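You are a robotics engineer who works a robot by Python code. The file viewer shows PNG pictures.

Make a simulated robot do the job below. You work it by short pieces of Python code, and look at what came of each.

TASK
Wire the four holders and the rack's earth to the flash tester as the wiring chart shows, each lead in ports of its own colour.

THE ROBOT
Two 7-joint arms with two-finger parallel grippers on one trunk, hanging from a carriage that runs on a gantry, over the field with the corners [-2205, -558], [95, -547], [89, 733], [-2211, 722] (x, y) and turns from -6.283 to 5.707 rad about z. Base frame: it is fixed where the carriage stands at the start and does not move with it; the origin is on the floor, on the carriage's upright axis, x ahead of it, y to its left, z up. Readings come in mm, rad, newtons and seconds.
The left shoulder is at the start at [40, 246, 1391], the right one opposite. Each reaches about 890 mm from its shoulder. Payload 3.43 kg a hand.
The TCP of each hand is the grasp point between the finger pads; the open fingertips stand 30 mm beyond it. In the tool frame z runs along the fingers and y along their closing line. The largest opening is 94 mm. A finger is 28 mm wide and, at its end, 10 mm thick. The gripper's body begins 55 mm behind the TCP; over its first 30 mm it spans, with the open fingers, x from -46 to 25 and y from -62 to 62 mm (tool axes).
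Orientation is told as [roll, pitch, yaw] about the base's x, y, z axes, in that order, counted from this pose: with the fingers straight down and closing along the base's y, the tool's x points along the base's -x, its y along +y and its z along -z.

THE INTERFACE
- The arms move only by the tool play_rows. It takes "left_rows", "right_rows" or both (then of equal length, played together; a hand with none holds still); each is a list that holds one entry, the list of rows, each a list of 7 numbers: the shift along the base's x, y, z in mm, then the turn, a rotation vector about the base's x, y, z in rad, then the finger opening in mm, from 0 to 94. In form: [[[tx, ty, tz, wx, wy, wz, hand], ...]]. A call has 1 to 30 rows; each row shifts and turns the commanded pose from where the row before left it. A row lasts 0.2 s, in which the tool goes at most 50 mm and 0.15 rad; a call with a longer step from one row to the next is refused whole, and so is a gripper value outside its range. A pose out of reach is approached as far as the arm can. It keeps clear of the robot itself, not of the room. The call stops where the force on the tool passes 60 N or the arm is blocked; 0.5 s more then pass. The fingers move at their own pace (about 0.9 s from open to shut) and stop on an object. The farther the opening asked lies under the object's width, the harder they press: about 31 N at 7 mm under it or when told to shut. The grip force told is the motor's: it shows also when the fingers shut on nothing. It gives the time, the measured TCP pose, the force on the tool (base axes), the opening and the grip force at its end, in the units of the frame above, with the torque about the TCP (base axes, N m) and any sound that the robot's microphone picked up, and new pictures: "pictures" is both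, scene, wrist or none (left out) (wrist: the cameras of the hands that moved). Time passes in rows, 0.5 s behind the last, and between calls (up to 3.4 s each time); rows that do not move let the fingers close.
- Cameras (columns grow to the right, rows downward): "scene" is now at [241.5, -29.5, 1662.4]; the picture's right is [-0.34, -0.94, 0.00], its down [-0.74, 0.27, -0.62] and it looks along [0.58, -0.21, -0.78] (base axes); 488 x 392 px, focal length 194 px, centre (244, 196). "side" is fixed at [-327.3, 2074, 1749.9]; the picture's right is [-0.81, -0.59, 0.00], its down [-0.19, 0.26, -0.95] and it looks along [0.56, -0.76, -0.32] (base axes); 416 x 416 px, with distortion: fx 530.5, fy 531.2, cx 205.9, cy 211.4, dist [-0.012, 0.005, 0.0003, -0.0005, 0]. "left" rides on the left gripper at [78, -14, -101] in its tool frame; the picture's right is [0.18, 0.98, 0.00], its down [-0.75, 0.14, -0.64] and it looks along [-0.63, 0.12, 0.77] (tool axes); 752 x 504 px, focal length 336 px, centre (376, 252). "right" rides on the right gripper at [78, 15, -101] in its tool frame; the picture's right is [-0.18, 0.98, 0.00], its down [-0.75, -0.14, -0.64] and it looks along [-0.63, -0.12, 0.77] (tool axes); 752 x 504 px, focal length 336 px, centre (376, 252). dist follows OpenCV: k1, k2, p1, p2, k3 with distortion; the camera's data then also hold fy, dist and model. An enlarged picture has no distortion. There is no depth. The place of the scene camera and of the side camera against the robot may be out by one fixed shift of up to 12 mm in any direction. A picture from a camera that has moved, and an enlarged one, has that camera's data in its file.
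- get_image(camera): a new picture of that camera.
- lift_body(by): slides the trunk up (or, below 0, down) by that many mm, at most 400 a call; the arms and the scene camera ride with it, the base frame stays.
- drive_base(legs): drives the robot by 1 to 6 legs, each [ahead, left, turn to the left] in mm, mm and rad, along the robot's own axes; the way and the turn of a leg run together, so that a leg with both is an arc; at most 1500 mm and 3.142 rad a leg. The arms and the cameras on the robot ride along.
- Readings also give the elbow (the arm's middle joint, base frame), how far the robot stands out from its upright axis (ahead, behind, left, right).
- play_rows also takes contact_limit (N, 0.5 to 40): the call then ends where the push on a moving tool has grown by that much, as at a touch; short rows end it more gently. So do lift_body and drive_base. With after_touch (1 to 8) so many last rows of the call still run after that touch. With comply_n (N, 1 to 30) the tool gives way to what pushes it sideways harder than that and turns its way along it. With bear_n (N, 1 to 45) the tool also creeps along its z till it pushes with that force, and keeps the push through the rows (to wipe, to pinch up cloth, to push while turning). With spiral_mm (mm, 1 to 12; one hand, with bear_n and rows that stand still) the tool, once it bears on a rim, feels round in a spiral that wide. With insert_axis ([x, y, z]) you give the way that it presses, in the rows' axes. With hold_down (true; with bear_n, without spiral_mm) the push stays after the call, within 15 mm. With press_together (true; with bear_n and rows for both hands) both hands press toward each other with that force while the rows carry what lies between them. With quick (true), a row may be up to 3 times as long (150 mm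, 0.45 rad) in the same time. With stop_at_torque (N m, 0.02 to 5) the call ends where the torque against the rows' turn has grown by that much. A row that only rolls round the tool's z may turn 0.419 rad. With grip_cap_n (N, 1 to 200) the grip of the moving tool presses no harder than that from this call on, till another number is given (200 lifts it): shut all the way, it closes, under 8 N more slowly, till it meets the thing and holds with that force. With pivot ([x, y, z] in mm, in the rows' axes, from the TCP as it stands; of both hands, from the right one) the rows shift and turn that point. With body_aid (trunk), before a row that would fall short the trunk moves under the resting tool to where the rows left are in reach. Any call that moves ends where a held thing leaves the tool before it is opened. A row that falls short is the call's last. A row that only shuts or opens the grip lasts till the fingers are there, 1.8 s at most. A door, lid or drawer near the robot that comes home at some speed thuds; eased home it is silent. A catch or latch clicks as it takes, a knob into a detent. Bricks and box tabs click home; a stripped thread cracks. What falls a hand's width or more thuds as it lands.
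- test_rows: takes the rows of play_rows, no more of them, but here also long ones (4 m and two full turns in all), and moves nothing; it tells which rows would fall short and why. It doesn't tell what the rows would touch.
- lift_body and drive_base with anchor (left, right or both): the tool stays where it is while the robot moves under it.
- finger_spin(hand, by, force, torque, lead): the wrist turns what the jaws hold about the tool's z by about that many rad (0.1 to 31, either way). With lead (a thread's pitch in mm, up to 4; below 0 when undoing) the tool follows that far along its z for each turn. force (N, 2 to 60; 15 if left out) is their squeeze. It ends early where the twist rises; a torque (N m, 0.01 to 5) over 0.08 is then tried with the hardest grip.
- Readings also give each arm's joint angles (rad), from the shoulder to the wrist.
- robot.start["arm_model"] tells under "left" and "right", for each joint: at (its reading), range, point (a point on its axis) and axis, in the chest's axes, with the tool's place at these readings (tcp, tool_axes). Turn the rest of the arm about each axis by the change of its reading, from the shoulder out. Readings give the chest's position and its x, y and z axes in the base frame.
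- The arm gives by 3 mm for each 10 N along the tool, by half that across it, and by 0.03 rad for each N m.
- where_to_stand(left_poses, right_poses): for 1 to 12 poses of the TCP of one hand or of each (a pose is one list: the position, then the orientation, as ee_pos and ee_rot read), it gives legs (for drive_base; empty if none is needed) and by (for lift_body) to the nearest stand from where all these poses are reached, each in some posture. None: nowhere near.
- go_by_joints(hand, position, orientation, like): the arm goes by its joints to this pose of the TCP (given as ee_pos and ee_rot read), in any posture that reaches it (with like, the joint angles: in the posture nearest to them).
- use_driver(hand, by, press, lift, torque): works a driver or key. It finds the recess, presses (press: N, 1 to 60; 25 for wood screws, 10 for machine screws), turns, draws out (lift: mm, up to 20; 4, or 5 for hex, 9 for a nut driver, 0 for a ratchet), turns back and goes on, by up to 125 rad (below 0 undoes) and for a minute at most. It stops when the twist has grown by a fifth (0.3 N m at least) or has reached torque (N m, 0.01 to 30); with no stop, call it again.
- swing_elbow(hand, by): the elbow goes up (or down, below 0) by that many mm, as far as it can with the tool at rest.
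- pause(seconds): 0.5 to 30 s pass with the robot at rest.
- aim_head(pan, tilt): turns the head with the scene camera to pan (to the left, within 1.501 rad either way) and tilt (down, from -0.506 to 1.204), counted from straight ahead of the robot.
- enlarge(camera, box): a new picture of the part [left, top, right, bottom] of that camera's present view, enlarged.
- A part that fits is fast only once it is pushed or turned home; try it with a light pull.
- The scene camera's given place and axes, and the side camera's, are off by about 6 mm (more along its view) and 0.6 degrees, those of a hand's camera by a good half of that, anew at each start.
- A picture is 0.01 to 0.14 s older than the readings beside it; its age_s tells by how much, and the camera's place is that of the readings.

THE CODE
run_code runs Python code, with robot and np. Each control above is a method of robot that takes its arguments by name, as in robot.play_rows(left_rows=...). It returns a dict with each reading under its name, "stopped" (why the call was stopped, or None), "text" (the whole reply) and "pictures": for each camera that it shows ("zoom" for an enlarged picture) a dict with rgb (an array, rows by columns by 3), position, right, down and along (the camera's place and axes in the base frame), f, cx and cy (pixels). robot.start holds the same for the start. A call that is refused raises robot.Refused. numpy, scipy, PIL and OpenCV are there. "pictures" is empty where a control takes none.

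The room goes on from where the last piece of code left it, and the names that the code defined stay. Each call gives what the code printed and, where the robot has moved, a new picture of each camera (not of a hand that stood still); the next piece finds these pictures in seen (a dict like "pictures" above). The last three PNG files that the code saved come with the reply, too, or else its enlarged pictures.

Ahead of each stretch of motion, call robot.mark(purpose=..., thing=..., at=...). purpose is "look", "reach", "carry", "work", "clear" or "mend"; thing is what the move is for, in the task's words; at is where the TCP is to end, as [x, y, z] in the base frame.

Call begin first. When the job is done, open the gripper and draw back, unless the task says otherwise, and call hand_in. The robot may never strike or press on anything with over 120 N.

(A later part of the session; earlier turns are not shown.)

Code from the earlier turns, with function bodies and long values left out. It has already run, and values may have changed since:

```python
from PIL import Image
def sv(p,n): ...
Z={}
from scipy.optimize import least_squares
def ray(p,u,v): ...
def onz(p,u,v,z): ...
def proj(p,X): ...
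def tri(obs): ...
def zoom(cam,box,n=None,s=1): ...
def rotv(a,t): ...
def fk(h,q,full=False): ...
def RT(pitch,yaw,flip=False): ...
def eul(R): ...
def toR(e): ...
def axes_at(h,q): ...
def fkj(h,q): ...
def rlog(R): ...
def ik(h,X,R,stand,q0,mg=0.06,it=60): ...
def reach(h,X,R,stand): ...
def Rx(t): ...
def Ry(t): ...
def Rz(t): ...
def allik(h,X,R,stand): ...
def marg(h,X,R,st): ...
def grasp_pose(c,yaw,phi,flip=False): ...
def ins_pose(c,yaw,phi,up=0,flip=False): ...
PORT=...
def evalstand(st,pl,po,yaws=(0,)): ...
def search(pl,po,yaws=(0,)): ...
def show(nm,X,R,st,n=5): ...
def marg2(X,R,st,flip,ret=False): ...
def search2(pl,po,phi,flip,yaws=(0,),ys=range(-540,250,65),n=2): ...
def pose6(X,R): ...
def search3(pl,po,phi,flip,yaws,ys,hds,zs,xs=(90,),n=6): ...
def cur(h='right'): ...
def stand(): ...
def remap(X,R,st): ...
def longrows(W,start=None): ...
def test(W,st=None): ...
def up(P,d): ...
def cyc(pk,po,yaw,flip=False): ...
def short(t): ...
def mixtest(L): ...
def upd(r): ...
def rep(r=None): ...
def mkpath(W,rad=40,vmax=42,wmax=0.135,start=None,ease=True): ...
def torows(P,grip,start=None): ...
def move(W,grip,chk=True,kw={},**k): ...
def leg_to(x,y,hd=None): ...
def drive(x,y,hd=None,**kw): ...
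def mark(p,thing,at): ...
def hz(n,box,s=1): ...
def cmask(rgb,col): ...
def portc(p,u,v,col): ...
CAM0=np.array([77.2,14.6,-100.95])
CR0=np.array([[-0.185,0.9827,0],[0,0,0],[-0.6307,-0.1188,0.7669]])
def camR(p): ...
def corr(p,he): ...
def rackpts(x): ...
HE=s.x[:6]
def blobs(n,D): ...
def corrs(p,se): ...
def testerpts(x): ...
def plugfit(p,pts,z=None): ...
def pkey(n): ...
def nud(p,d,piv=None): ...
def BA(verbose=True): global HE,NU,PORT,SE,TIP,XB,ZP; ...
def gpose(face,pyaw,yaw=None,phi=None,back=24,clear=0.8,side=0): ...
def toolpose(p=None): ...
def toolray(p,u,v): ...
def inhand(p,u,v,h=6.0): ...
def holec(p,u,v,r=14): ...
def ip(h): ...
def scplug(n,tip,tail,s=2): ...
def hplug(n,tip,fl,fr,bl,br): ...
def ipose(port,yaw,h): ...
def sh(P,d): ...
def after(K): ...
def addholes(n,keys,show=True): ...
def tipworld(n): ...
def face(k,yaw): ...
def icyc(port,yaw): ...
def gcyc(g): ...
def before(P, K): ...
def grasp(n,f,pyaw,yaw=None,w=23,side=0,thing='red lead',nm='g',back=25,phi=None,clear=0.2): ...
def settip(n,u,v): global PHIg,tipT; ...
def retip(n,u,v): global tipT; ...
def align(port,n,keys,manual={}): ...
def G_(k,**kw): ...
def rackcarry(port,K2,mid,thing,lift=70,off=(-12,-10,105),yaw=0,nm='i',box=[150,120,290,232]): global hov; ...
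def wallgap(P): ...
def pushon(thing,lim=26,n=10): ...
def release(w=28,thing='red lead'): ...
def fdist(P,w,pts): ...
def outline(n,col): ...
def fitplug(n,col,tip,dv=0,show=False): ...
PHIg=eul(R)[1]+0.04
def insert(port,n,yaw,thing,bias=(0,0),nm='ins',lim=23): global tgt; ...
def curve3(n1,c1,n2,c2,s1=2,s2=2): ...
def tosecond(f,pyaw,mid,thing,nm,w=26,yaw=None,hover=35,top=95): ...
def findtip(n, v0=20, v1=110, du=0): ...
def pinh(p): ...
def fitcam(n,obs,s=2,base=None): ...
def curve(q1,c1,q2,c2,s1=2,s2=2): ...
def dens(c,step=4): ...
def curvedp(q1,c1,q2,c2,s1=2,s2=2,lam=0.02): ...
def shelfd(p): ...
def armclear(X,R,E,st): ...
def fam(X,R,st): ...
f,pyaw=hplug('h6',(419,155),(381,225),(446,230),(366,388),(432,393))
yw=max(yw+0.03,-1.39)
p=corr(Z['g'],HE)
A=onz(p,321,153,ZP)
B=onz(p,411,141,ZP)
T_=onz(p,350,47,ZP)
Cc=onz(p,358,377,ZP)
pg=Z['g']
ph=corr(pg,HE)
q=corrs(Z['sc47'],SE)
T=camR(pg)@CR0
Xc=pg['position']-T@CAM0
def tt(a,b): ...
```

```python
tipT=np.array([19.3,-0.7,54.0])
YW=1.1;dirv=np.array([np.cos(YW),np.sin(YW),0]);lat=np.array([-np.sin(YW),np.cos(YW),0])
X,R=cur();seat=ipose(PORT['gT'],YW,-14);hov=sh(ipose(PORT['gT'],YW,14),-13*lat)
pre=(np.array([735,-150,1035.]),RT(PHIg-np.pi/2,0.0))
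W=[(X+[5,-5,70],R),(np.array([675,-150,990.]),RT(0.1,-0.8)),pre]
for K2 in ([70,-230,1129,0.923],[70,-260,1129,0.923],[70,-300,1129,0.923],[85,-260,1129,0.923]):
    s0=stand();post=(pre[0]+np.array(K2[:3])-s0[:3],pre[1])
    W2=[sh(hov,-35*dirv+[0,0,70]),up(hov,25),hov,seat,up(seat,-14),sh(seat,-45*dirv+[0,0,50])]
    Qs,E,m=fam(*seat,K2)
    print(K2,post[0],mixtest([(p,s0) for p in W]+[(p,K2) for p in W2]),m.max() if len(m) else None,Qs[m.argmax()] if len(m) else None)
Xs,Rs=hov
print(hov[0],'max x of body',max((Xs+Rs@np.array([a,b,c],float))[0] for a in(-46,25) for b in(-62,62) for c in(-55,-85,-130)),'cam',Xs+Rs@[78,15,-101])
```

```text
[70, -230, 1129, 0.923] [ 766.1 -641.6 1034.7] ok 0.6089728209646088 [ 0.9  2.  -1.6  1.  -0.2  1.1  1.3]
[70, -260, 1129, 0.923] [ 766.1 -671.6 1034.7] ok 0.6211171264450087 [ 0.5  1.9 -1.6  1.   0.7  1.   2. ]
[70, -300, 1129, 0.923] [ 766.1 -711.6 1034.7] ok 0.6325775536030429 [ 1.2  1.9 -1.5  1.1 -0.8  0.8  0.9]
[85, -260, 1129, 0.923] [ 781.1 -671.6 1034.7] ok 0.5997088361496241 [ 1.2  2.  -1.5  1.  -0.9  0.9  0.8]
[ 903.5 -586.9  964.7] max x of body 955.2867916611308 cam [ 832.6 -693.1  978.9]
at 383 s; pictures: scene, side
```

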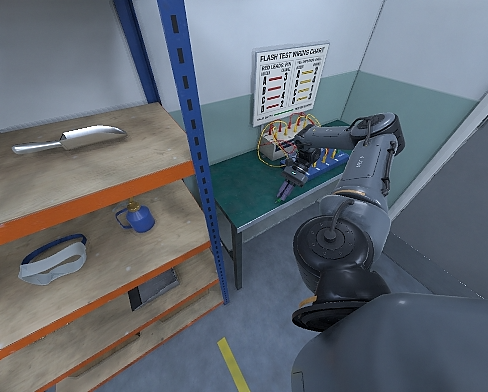

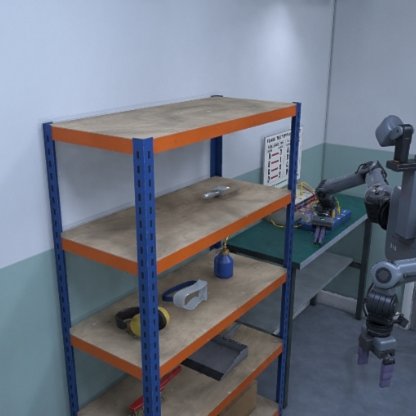

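```python
K2=[75,-260,1129,0.923]
mark('carry','green earth lead',seat[0])
move(W,0,rad=35)
zoom('scene',[240,90,380,202],'sc48',2);zoom('side',[280,150,370,240],'sd10',2);
```

```text
t 387.5 pos [ 736.1 -150.6 1036.1] rot [-0.006, -0.804, 0.004] F [-0.7, 0.3, 1.1] w 10.4 31.1 stop None
   q [1.447, 2.562, -1.295, 1.871, -0.962, -0.054, 1.841] elb [267.6, -194.1, 1171.6] base [39.1, 264.1, 0.923] [39.2, 261.0, 1130.2]
    {"right joints allow a turn about the tool's z of": [1.222, -4.712]}
at 388 s; pictures: scene, right, side, sc48.png, sd10.png
```

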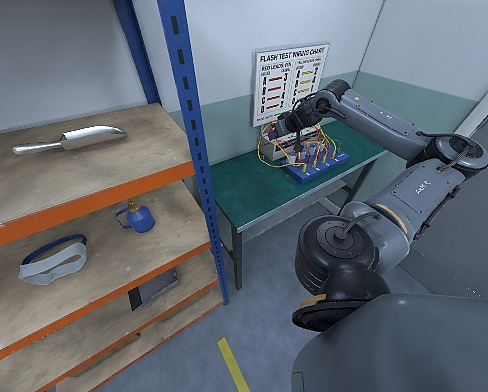

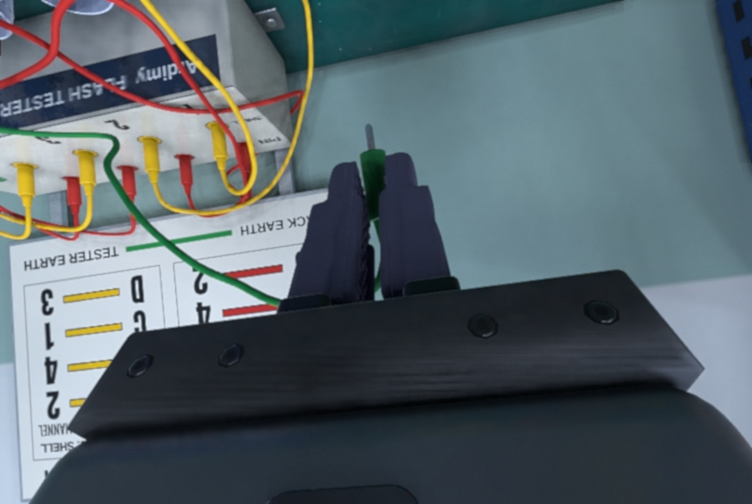

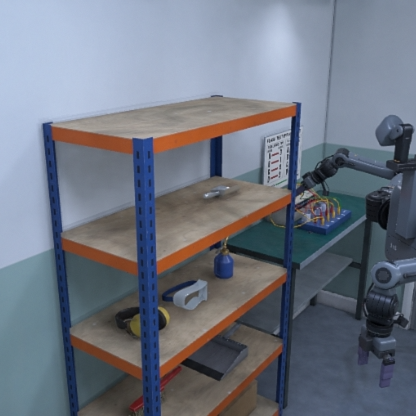

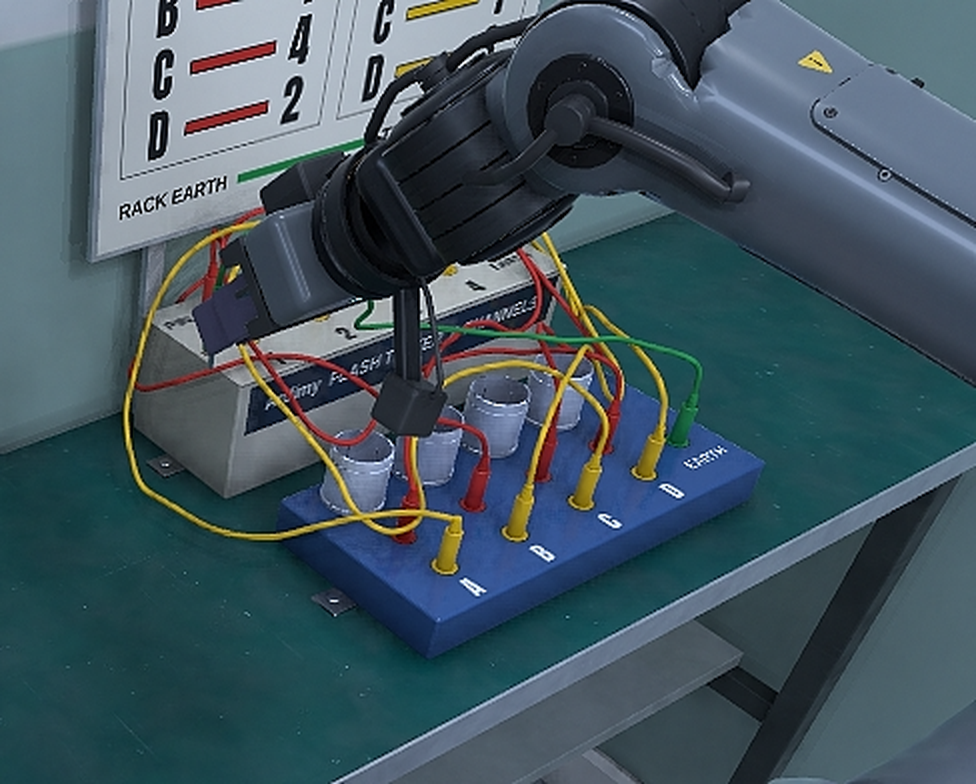

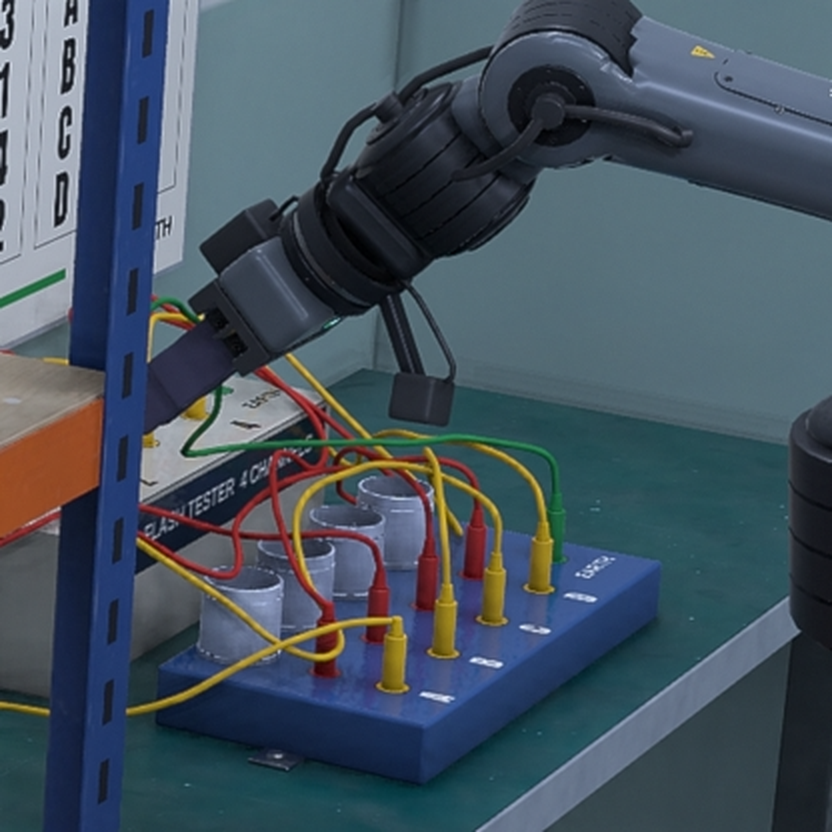

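```python
r=drive(K2[0],K2[1],K2[3])
zoom('scene',[140,100,290,220],'sc49',2);zoom('side',[285,140,375,230],'sd11',2);
p=robot.get_image(camera='right')['pictures']['right'];Image.fromarray(p['rgb']).save('r0.png')
```

```text
t 390.6 pos [ 769.2 -669.7 1035. ] rot [-0.005, -0.804, 0.002] F [-0.2, 0.2, 0.1] w 10.4 30.6 stop None
   q [1.447, 2.56, -1.295, 1.869, -0.96, -0.054, 1.843] elb [295.4, -716.7, 1172.7] base [72.3, -257.8, 0.92] [70.1, -257.6, 1129.8]
at 391 s; pictures: scene, right, left, side, sc49.png, sd11.png, r0.png
```

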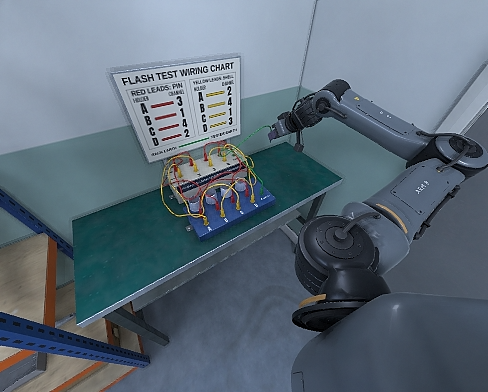

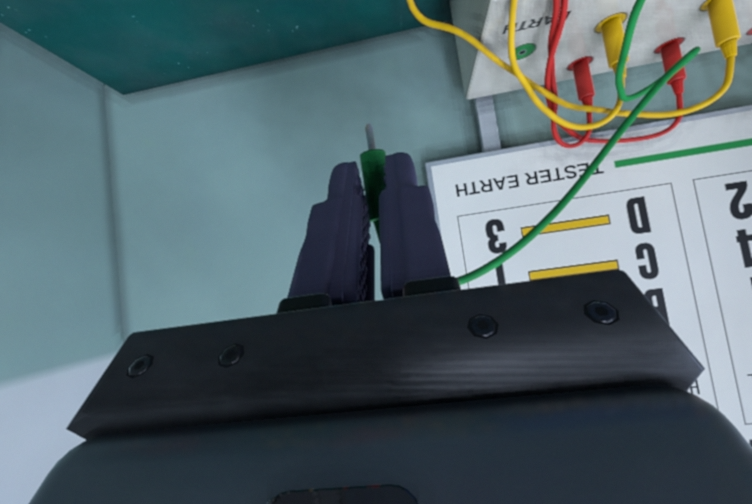

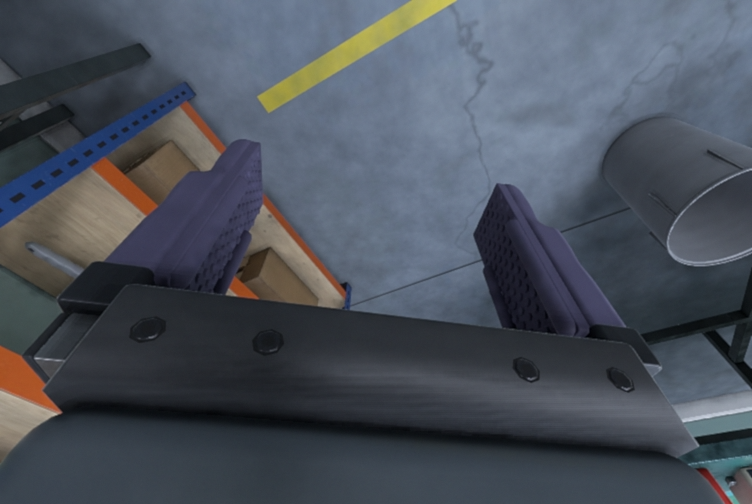

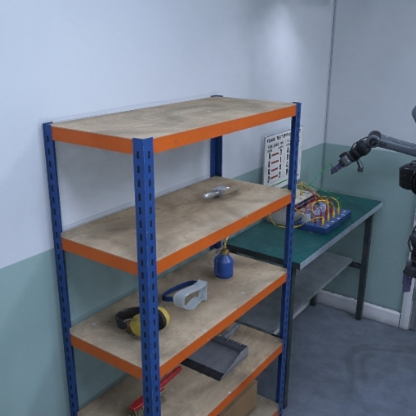

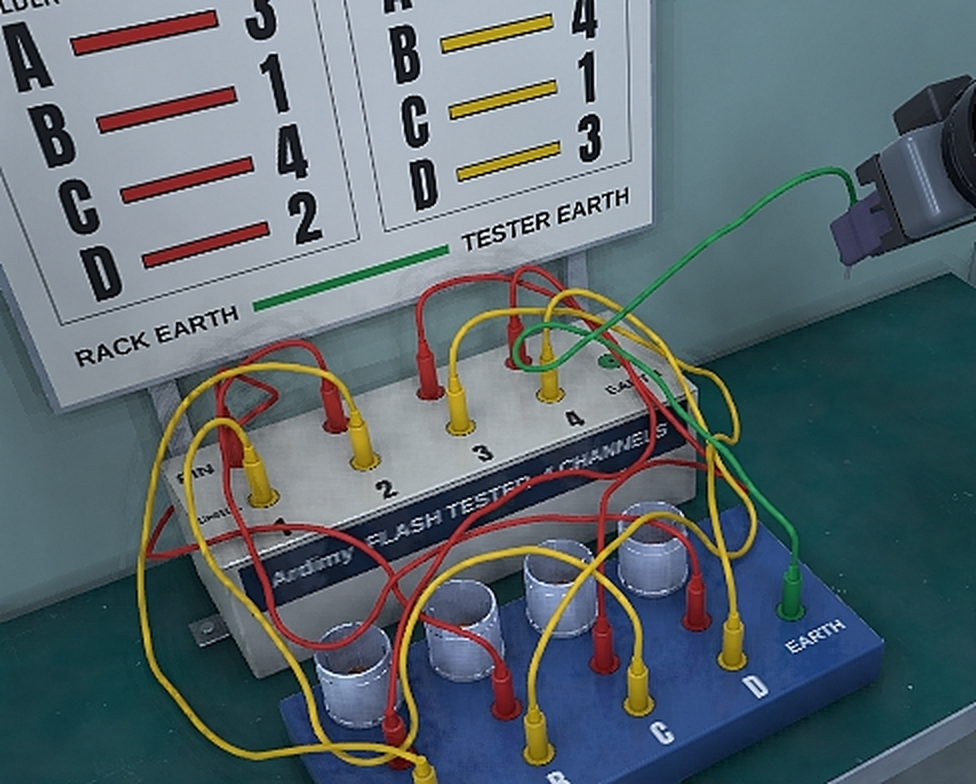

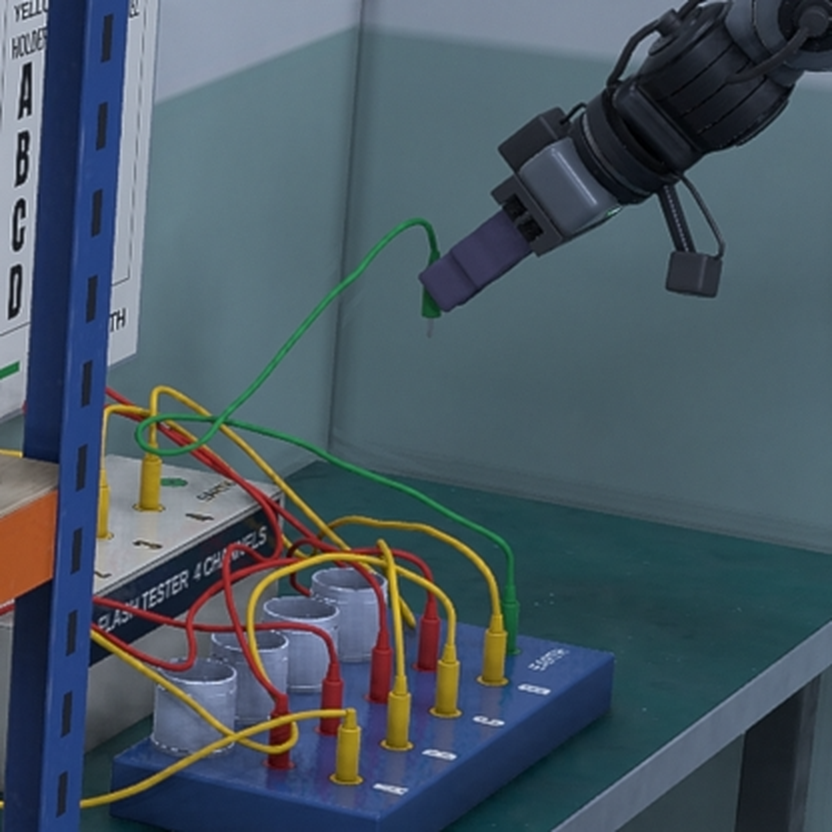

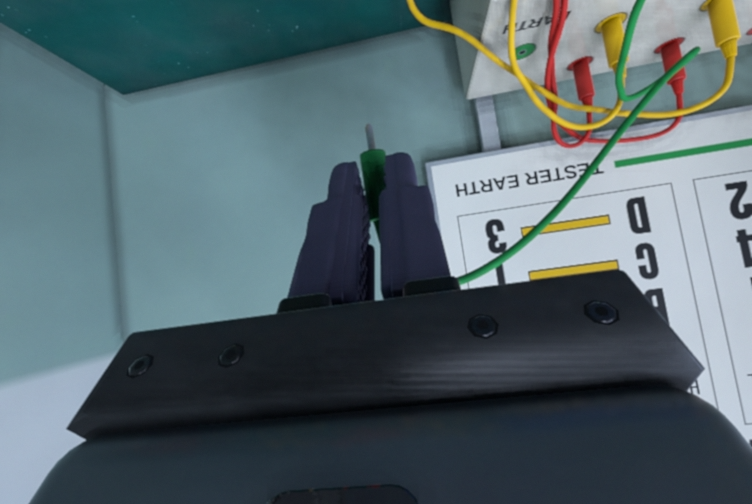

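```python
W2=[sh(hov,-25*dirv+[0,0,62]),up(hov,24),hov]
t=test(W2+[seat,up(seat,-14)]);print(t)
if 'every' in t:
    move(W2,0,rad=22,vmax=36)
    hz('i20',[300,30,450,180]);hz('i20w',[250,0,650,268]);zoom('scene',[205,120,285,184],'i20s',2)
```

```text
every row is in reach
t 393.5 pos [ 902.1 -588.3  967. ] rot [0.001, -0.8, 1.102] F [0.0, -0.8, -0.1] w 9.9 31.1 stop None
   q [0.89, 1.876, -1.248, 0.82, -0.878, 1.058, 0.794] elb [525.4, -619.2, 1178.1] base [72.4, -258.3, 0.92] [70.0, -259.2, 1124.7]
    {"right joints allow a turn about the tool's z of": [2.618, -5.585]}
at 393 s; pictures: scene, right, side, i20.png, i20w.png, i20s.png
```

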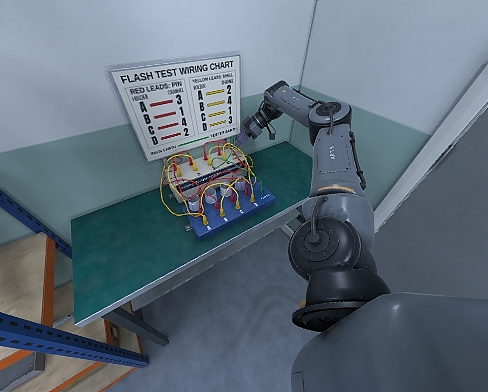

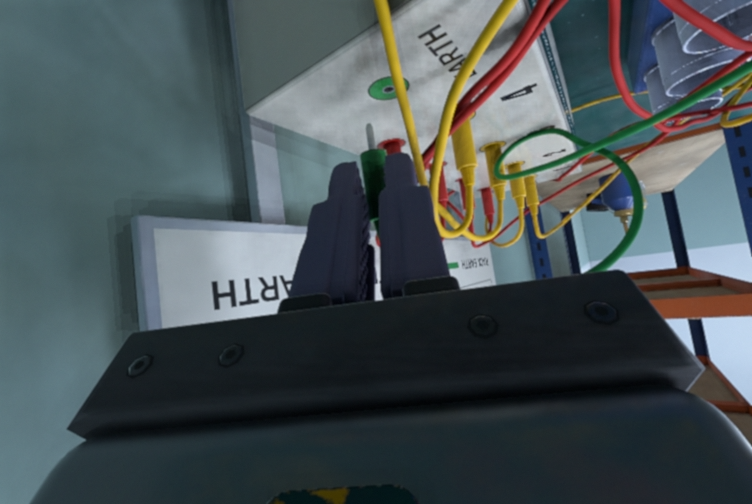

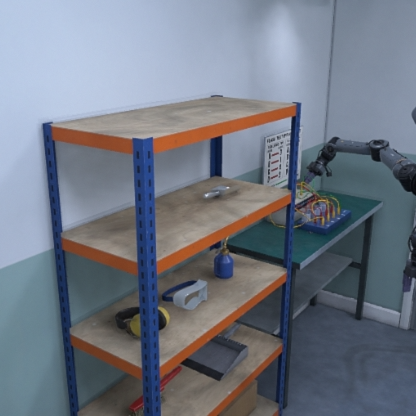

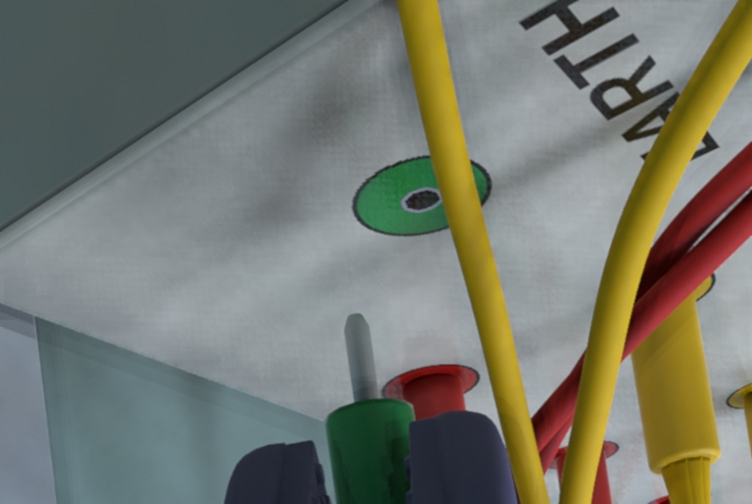

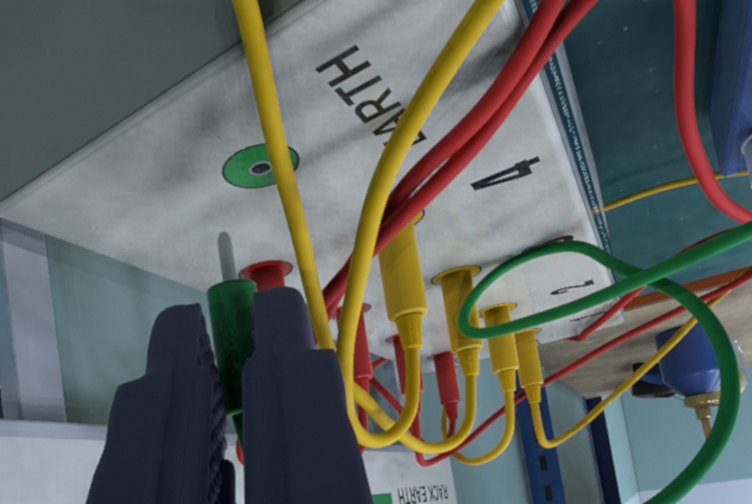

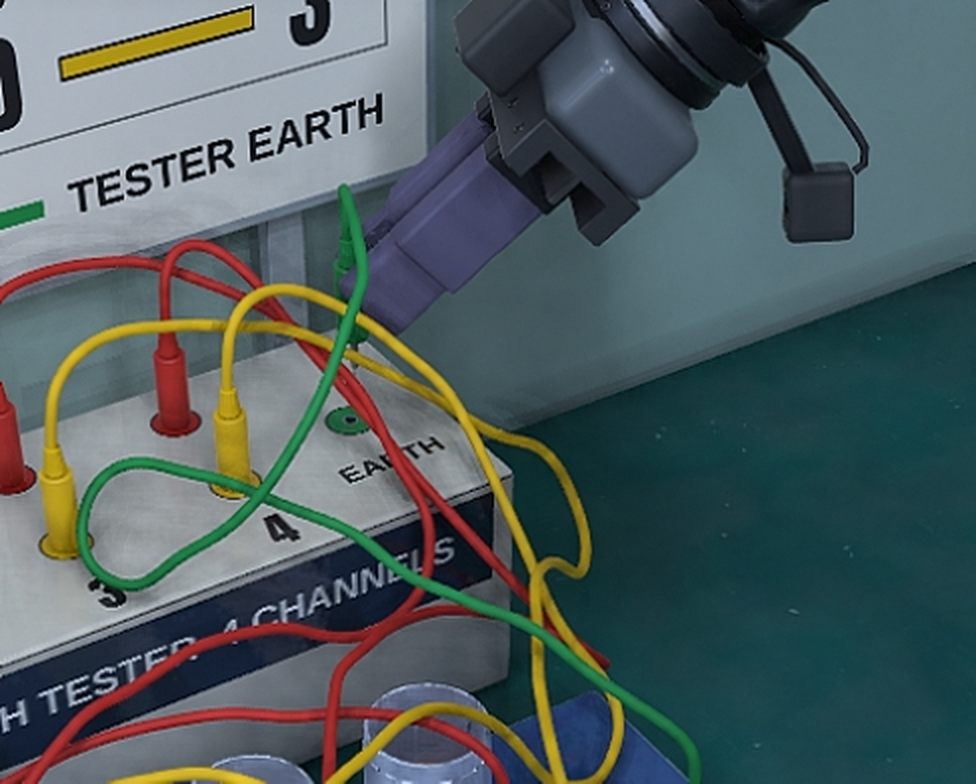

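```python
zoom('scene',[222,142,247,162],'i20z',2)
hz('i20y',[345,70,415,140]);
```

```text
at 393 s; pictures: i20z.png, i20y.png
```

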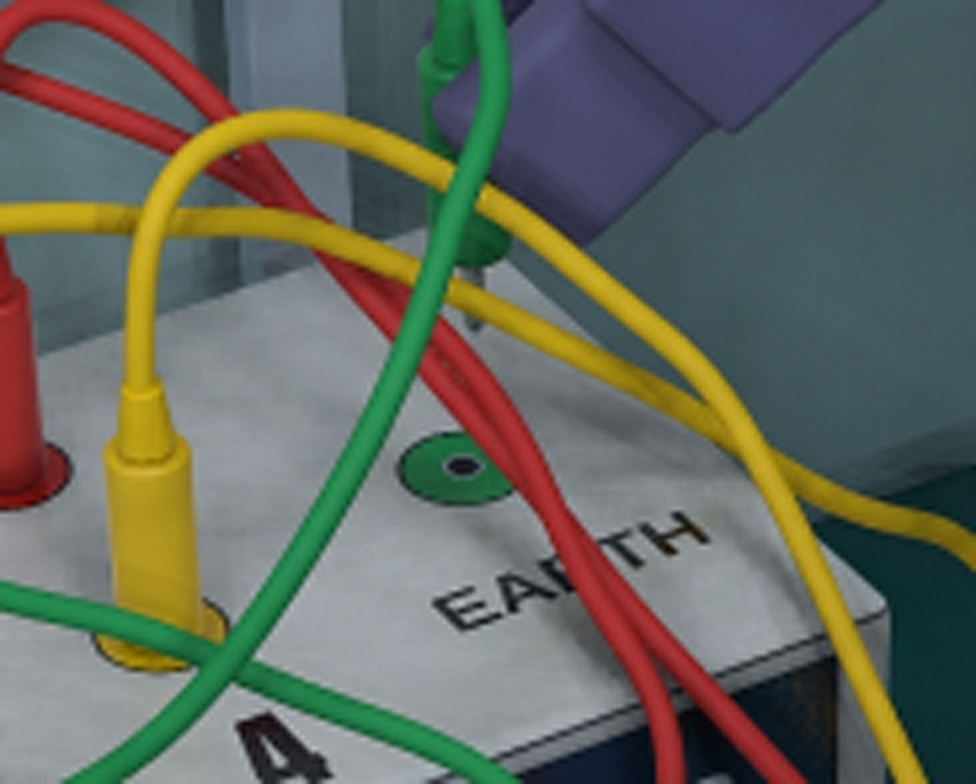

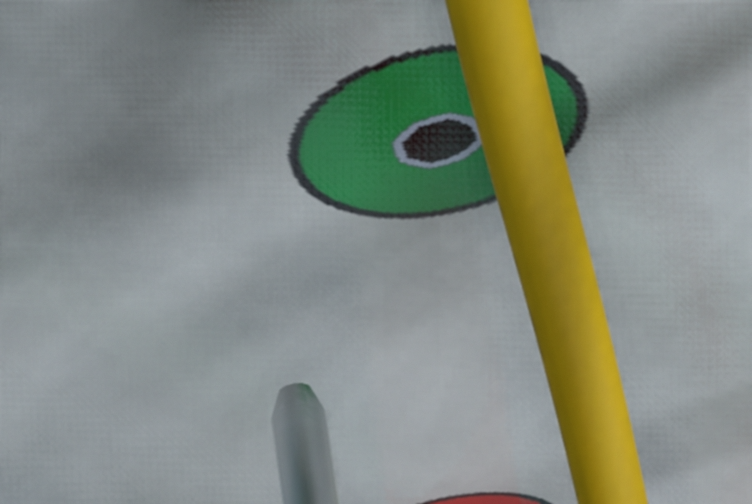

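```python
retip('i20',356.5,313)
d1=align('gT','i20',[],manual={'gT':(421.5,201)})
ph=corr(Z['i20y'],HE);q=corrs(Z['i20z'],SE);G0=PORT['gT']
def rs(d):
    a=(proj(ph,G0-d)-proj(ph,G0))-(np.array([297,386.])-[439,140]);b=(proj(q,G0-d)-proj(q,G0))-(np.array([477,329.])-[463,466])/2
    return np.r_[a*170/ph['f']/0.15,b*850/q['f']/0.25]
s=least_squares(rs,d1);print('two-camera d',s.x,'res',s.fun,'along',s.x@dirv,'lat',s.x@lat,'| hand only',d1@dirv,d1@lat,d1[2])
X,R=cur();print('kinematic',G0-(X+R@tipT))
```

```text
tip shift [0.22, 1.03, 0.21]
nu [-0.2 -0.1 -0.3 -0.4  0.3  0.2] res [ 0. -0.] d [ -8.1   7.7 -15.3]
two-camera d [ -8.3   7.8 -15.6] res [-0.   0.   0.   0.1] along 3.1946813032790713 lat 10.91970041392962 | hand only 3.218294198036803 10.714436151688577 -15.263898436470754
kinematic [ -9.2   6.9 -15.9]
at 393 s; pictures: none, as the robot has not moved
```

```python
d=(s.x+d1)/2
X,R=cur();Xe,Re=toolpose(Z['i20']);Rt=RT(PHIg-np.pi/2,YW)@Re.T@R
tgt=X+R@tipT+d
P=[(tgt+[0,0,h]+t*lat+a*dirv-Rt@tipT,Rt) for h,t,a in [(11,-10.8,-1.8),(6.5,-10,-0.6),(4.2,-7.5,0),(3.6,-4.2,0),(3.5,-1.4,0),(3.5,0,0)]]
mark('carry','green earth lead',P[-1][0])
r=upd(robot.play_rows(right_rows=[torows(P,0)],contact_limit=6));rep(r)
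X,R=cur();print(X+R@tipT-tgt)
hz('i21',[300,30,450,180]);hz('i21y',[335,85,405,155]);zoom('scene',[222,142,247,162],'i21z',2);
```

```text
t 395.2 pos [ 893.7 -580.6  955.1] rot [0.002, -0.801, 1.094] F [0.4, 0.0, 0.0] w 9.9 30.8 stop None
   q [1.068, 1.908, -1.351, 0.918, -0.902, 0.96, 0.791] elb [509.5, -632.0, 1171.3] base [72.4, -258.3, 0.92] [70.2, -259.2, 1124.7]
    {"right joints allow a turn about the tool's z of": [2.618, -5.585]}
[-0.1 -0.1  3.5]
at 395 s; pictures: scene, right, side, i21.png, i21y.png, i21z.png
```

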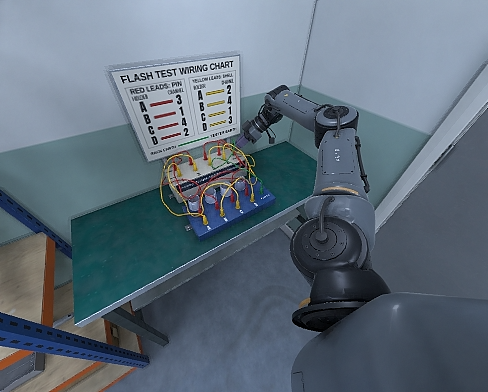

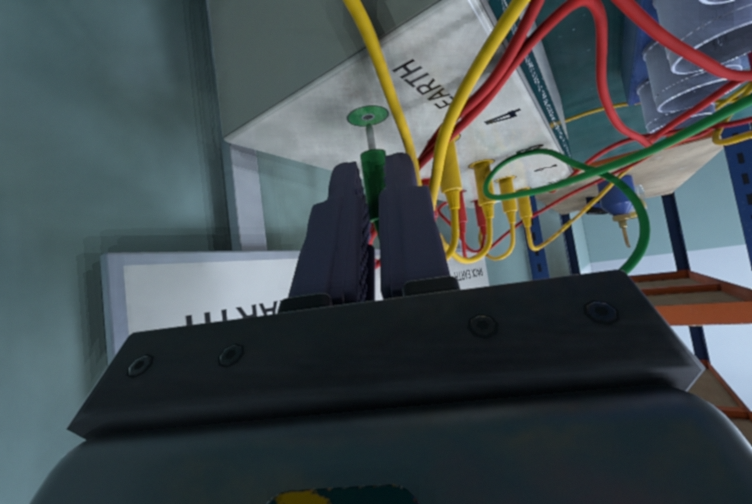

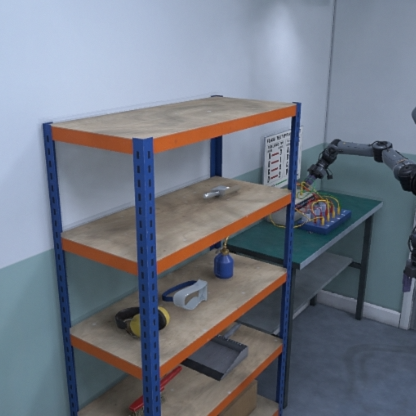

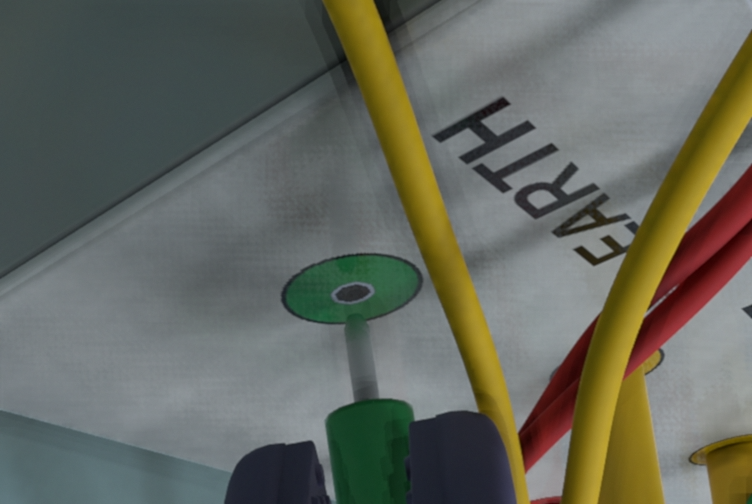

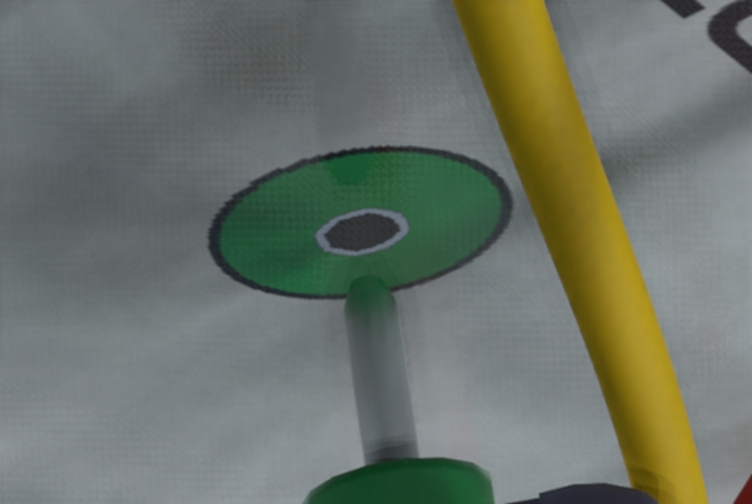

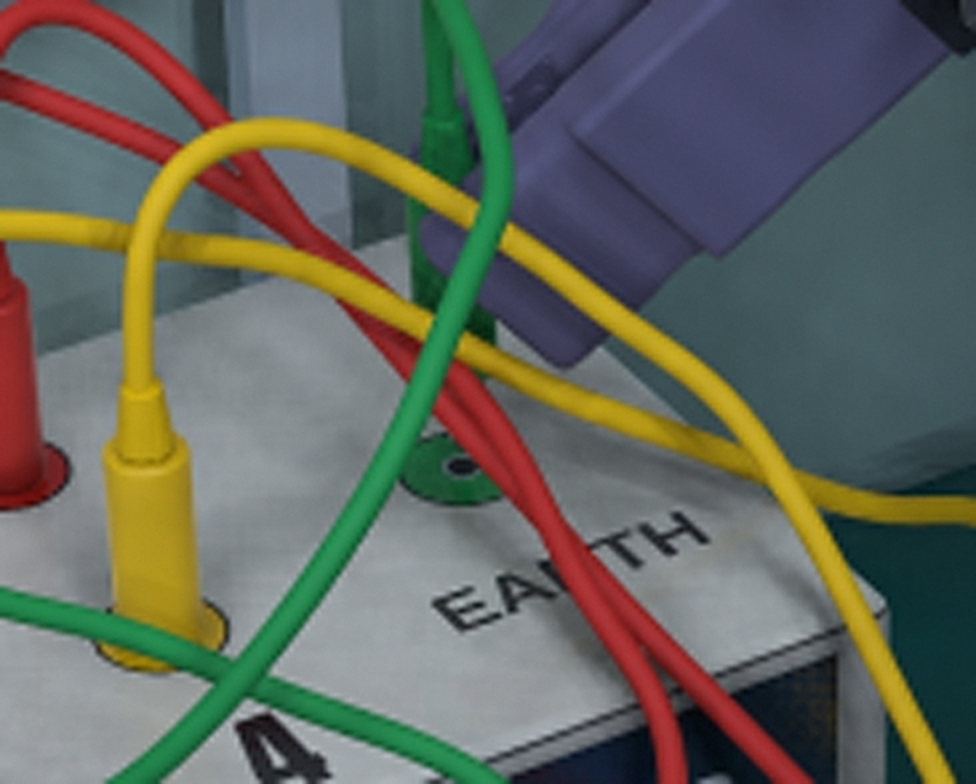

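```python
retip('i21',356.5,313)
d=align('gT','i21',[],manual={'gT':(352.5,293)})
print(d@dirv,d@lat)
if np.linalg.norm(d[:2])<1.5:
    X,R=cur();Xe,Re=toolpose(Z['i21']);Rt=RT(PHIg-np.pi/2,YW)@Re.T@R
    tgt=X+R@tipT+d*[0.7,0.7,1]
    hs=[1.8,0,-2,-4,-6,-8,-10,-12,-14,-16,-18,-20,-21.5,-23,-24.5,-26,-27.5]
    P=[(tgt+[0,0,h]+dirv*min(0,(h+8)*0.06)-Rt@tipT,Rt) for h in hs]
    mark('work','green earth lead',tgt+[0,0,-14]-Rt@tipT)
    r=upd(robot.play_rows(right_rows=[torows(P,0)],contact_limit=25));rep(r)
    X,R=cur();print('tip-port',X+R@tipT-tgt,'heard',r.get('heard'))
    hz('ins',[310,100,430,190]);zoom('scene',[222,142,247,162],'i22z',2)
```

```text
tip shift [0.0, -0.0, 0.0]
nu [-0.8  0.3 -0.1  0.   0.4  0.7] res [ 0. -0.] d [ 0.5  0.5 -3.2]
0.7014703159545684 -0.17581766617015576
t 398.9 pos [ 892.5 -581.3  936.7] rot [-0.003, -0.815, 1.103] F [-0.4, -0.6, 2.9] w 9.9 31.3 stop stopped in row 16 (right hand): the force on the tool changed by as much as was asked; the commanded pose now lies on the row's line, as far along as the tool got
   q [1.152, 1.897, -1.447, 0.916, -0.869, 0.96, 0.784] elb [508.2, -635.9, 1160.3] base [72.5, -258.3, 0.92] [70.5, -259.6, 1124.4]
    {"right joints allow a turn about the tool's z of": [2.793, -5.585], 'heard': 'snap', 'stopped in row 16 (right hand)': "the force on the tool changed by as much as was asked; the commanded pose now lies on the row's line, as far along as the tool got"}
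tip-port [ -1.2  -0.5 -14.9] heard snap
at 399 s; pictures: scene, right, side, ins.png, i22z.png
```

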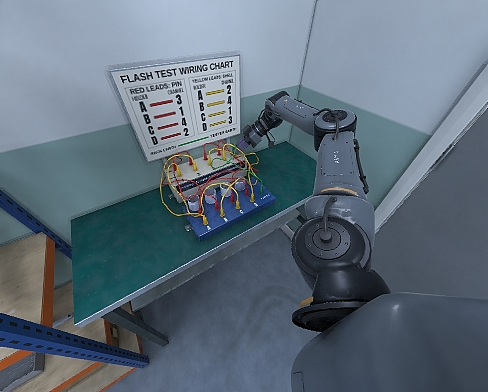

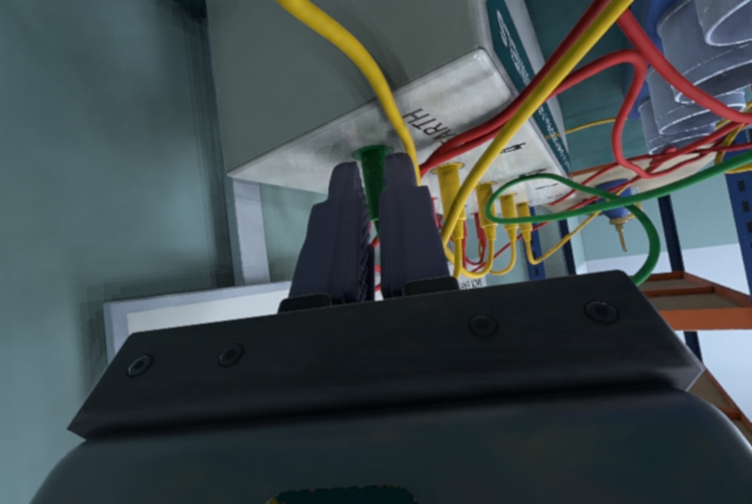

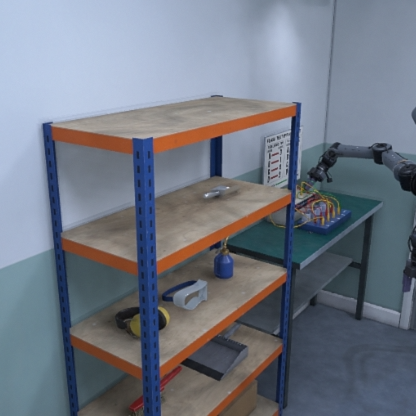

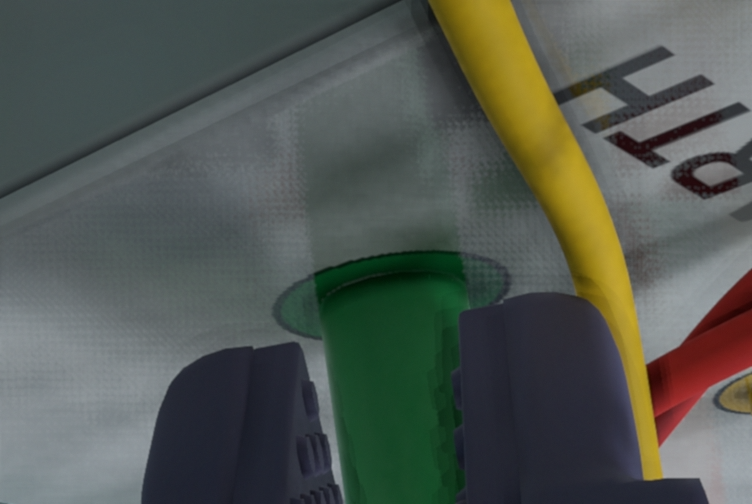

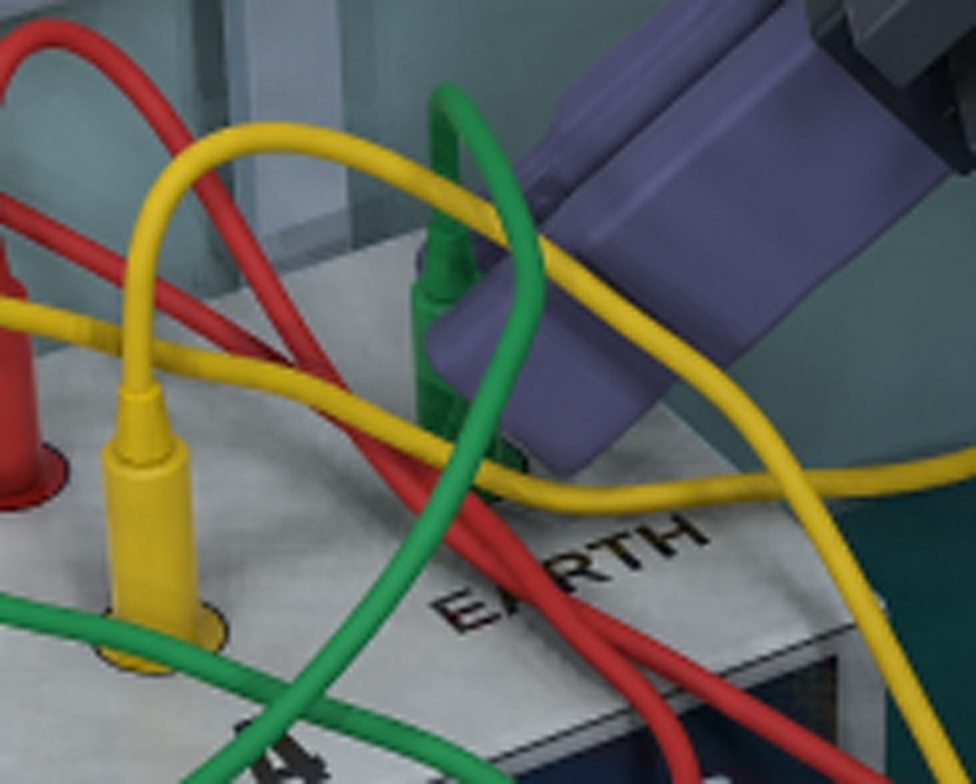

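```python
release(22,'green earth lead');X,R=cur()
W=[(X-50*R[:,2]+[0,0,10],R),(np.array([770,-715,1075.]),RT(-0.6,0.8))]
P=mkpath(W,rad=25);print(len(P),test(W))
mark('clear','green earth lead',W[-1][0])
move(W,np.interp(np.arange(len(P)),[1,len(P)-1],[22,70]),rad=25)
zoom('scene',[150,130,280,234],'f1',2)
zoom('scene',[160,135,255,211],'f2',2)
zoom('side',[292,178,357,243],'f3',2);
```

```text
7 every row is in reach
t 401.9 pos [ 771.1 -714.5 1075.8] rot [-0.007, -0.603, 0.805] F [-0.2, 0.7, -0.4] w 70.3 0.0 stop None
   q [0.96, 2.349, -1.232, 1.148, -1.143, 0.894, 0.862] elb [393.9, -673.6, 1265.4] base [72.4, -258.3, 0.92] [71.2, -260.2, 1130.1]
    {"right joints allow a turn about the tool's z of": [2.269, -5.585]}
at 402 s; pictures: scene, right, side, f1.png, f2.png, f3.png
```

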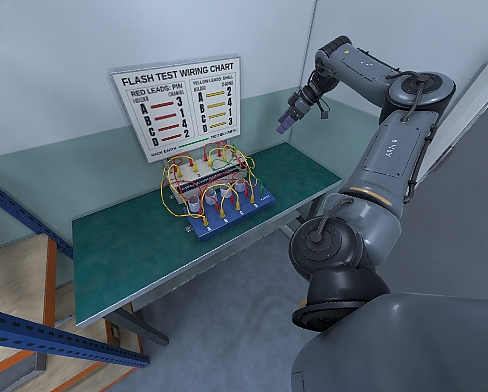

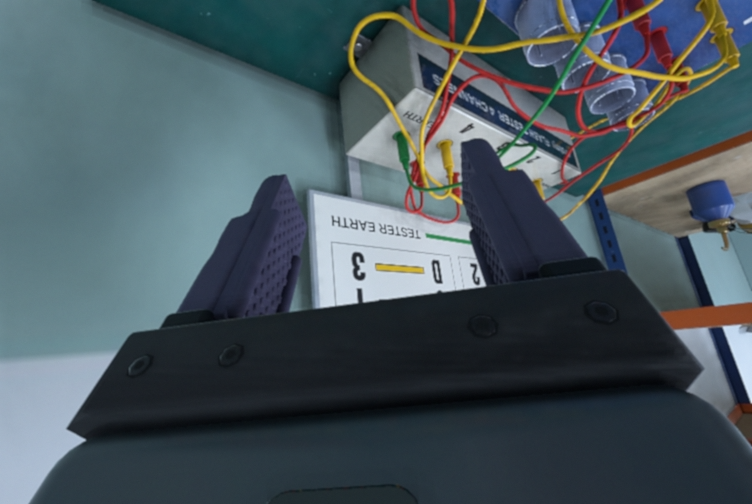

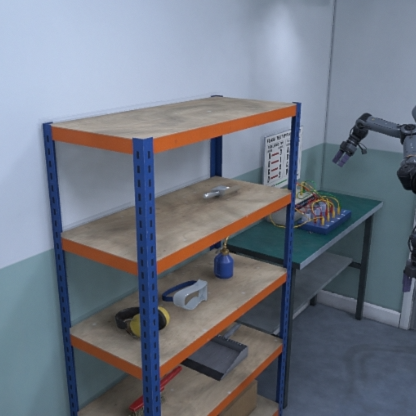

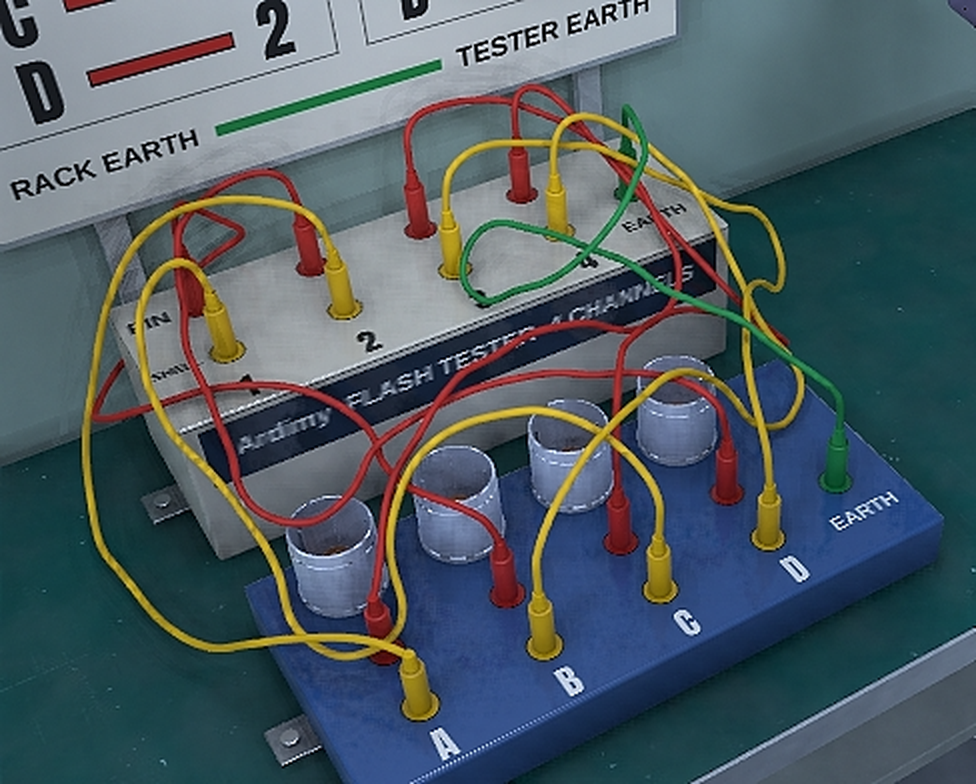

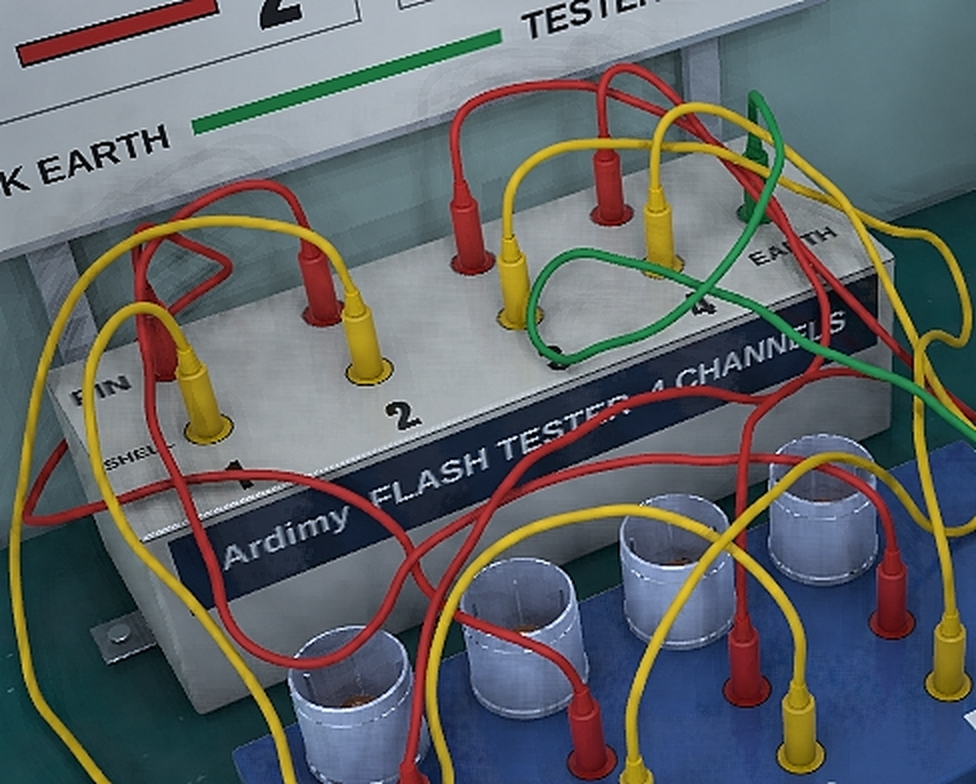

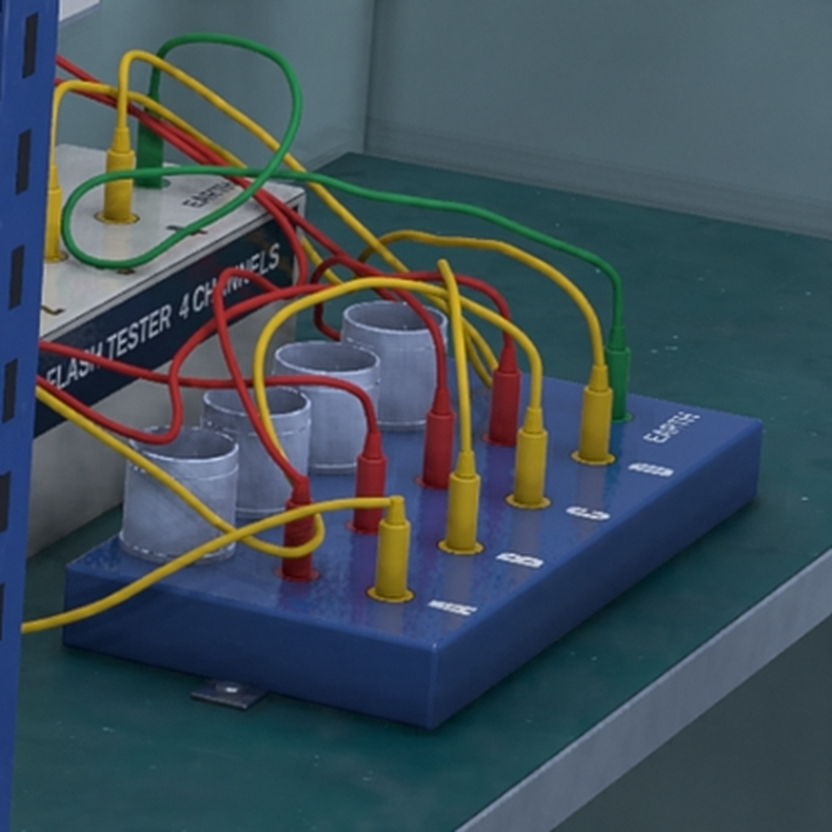

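```python
zoom('scene',[163,152,203,184],'f4',2)
zoom('scene',[203,136,258,180],'f5',2)
zoom('scene',[105,50,250,166],'f6',2);
```

```text
at 402 s; pictures: f4.png, f5.png, f6.png
```

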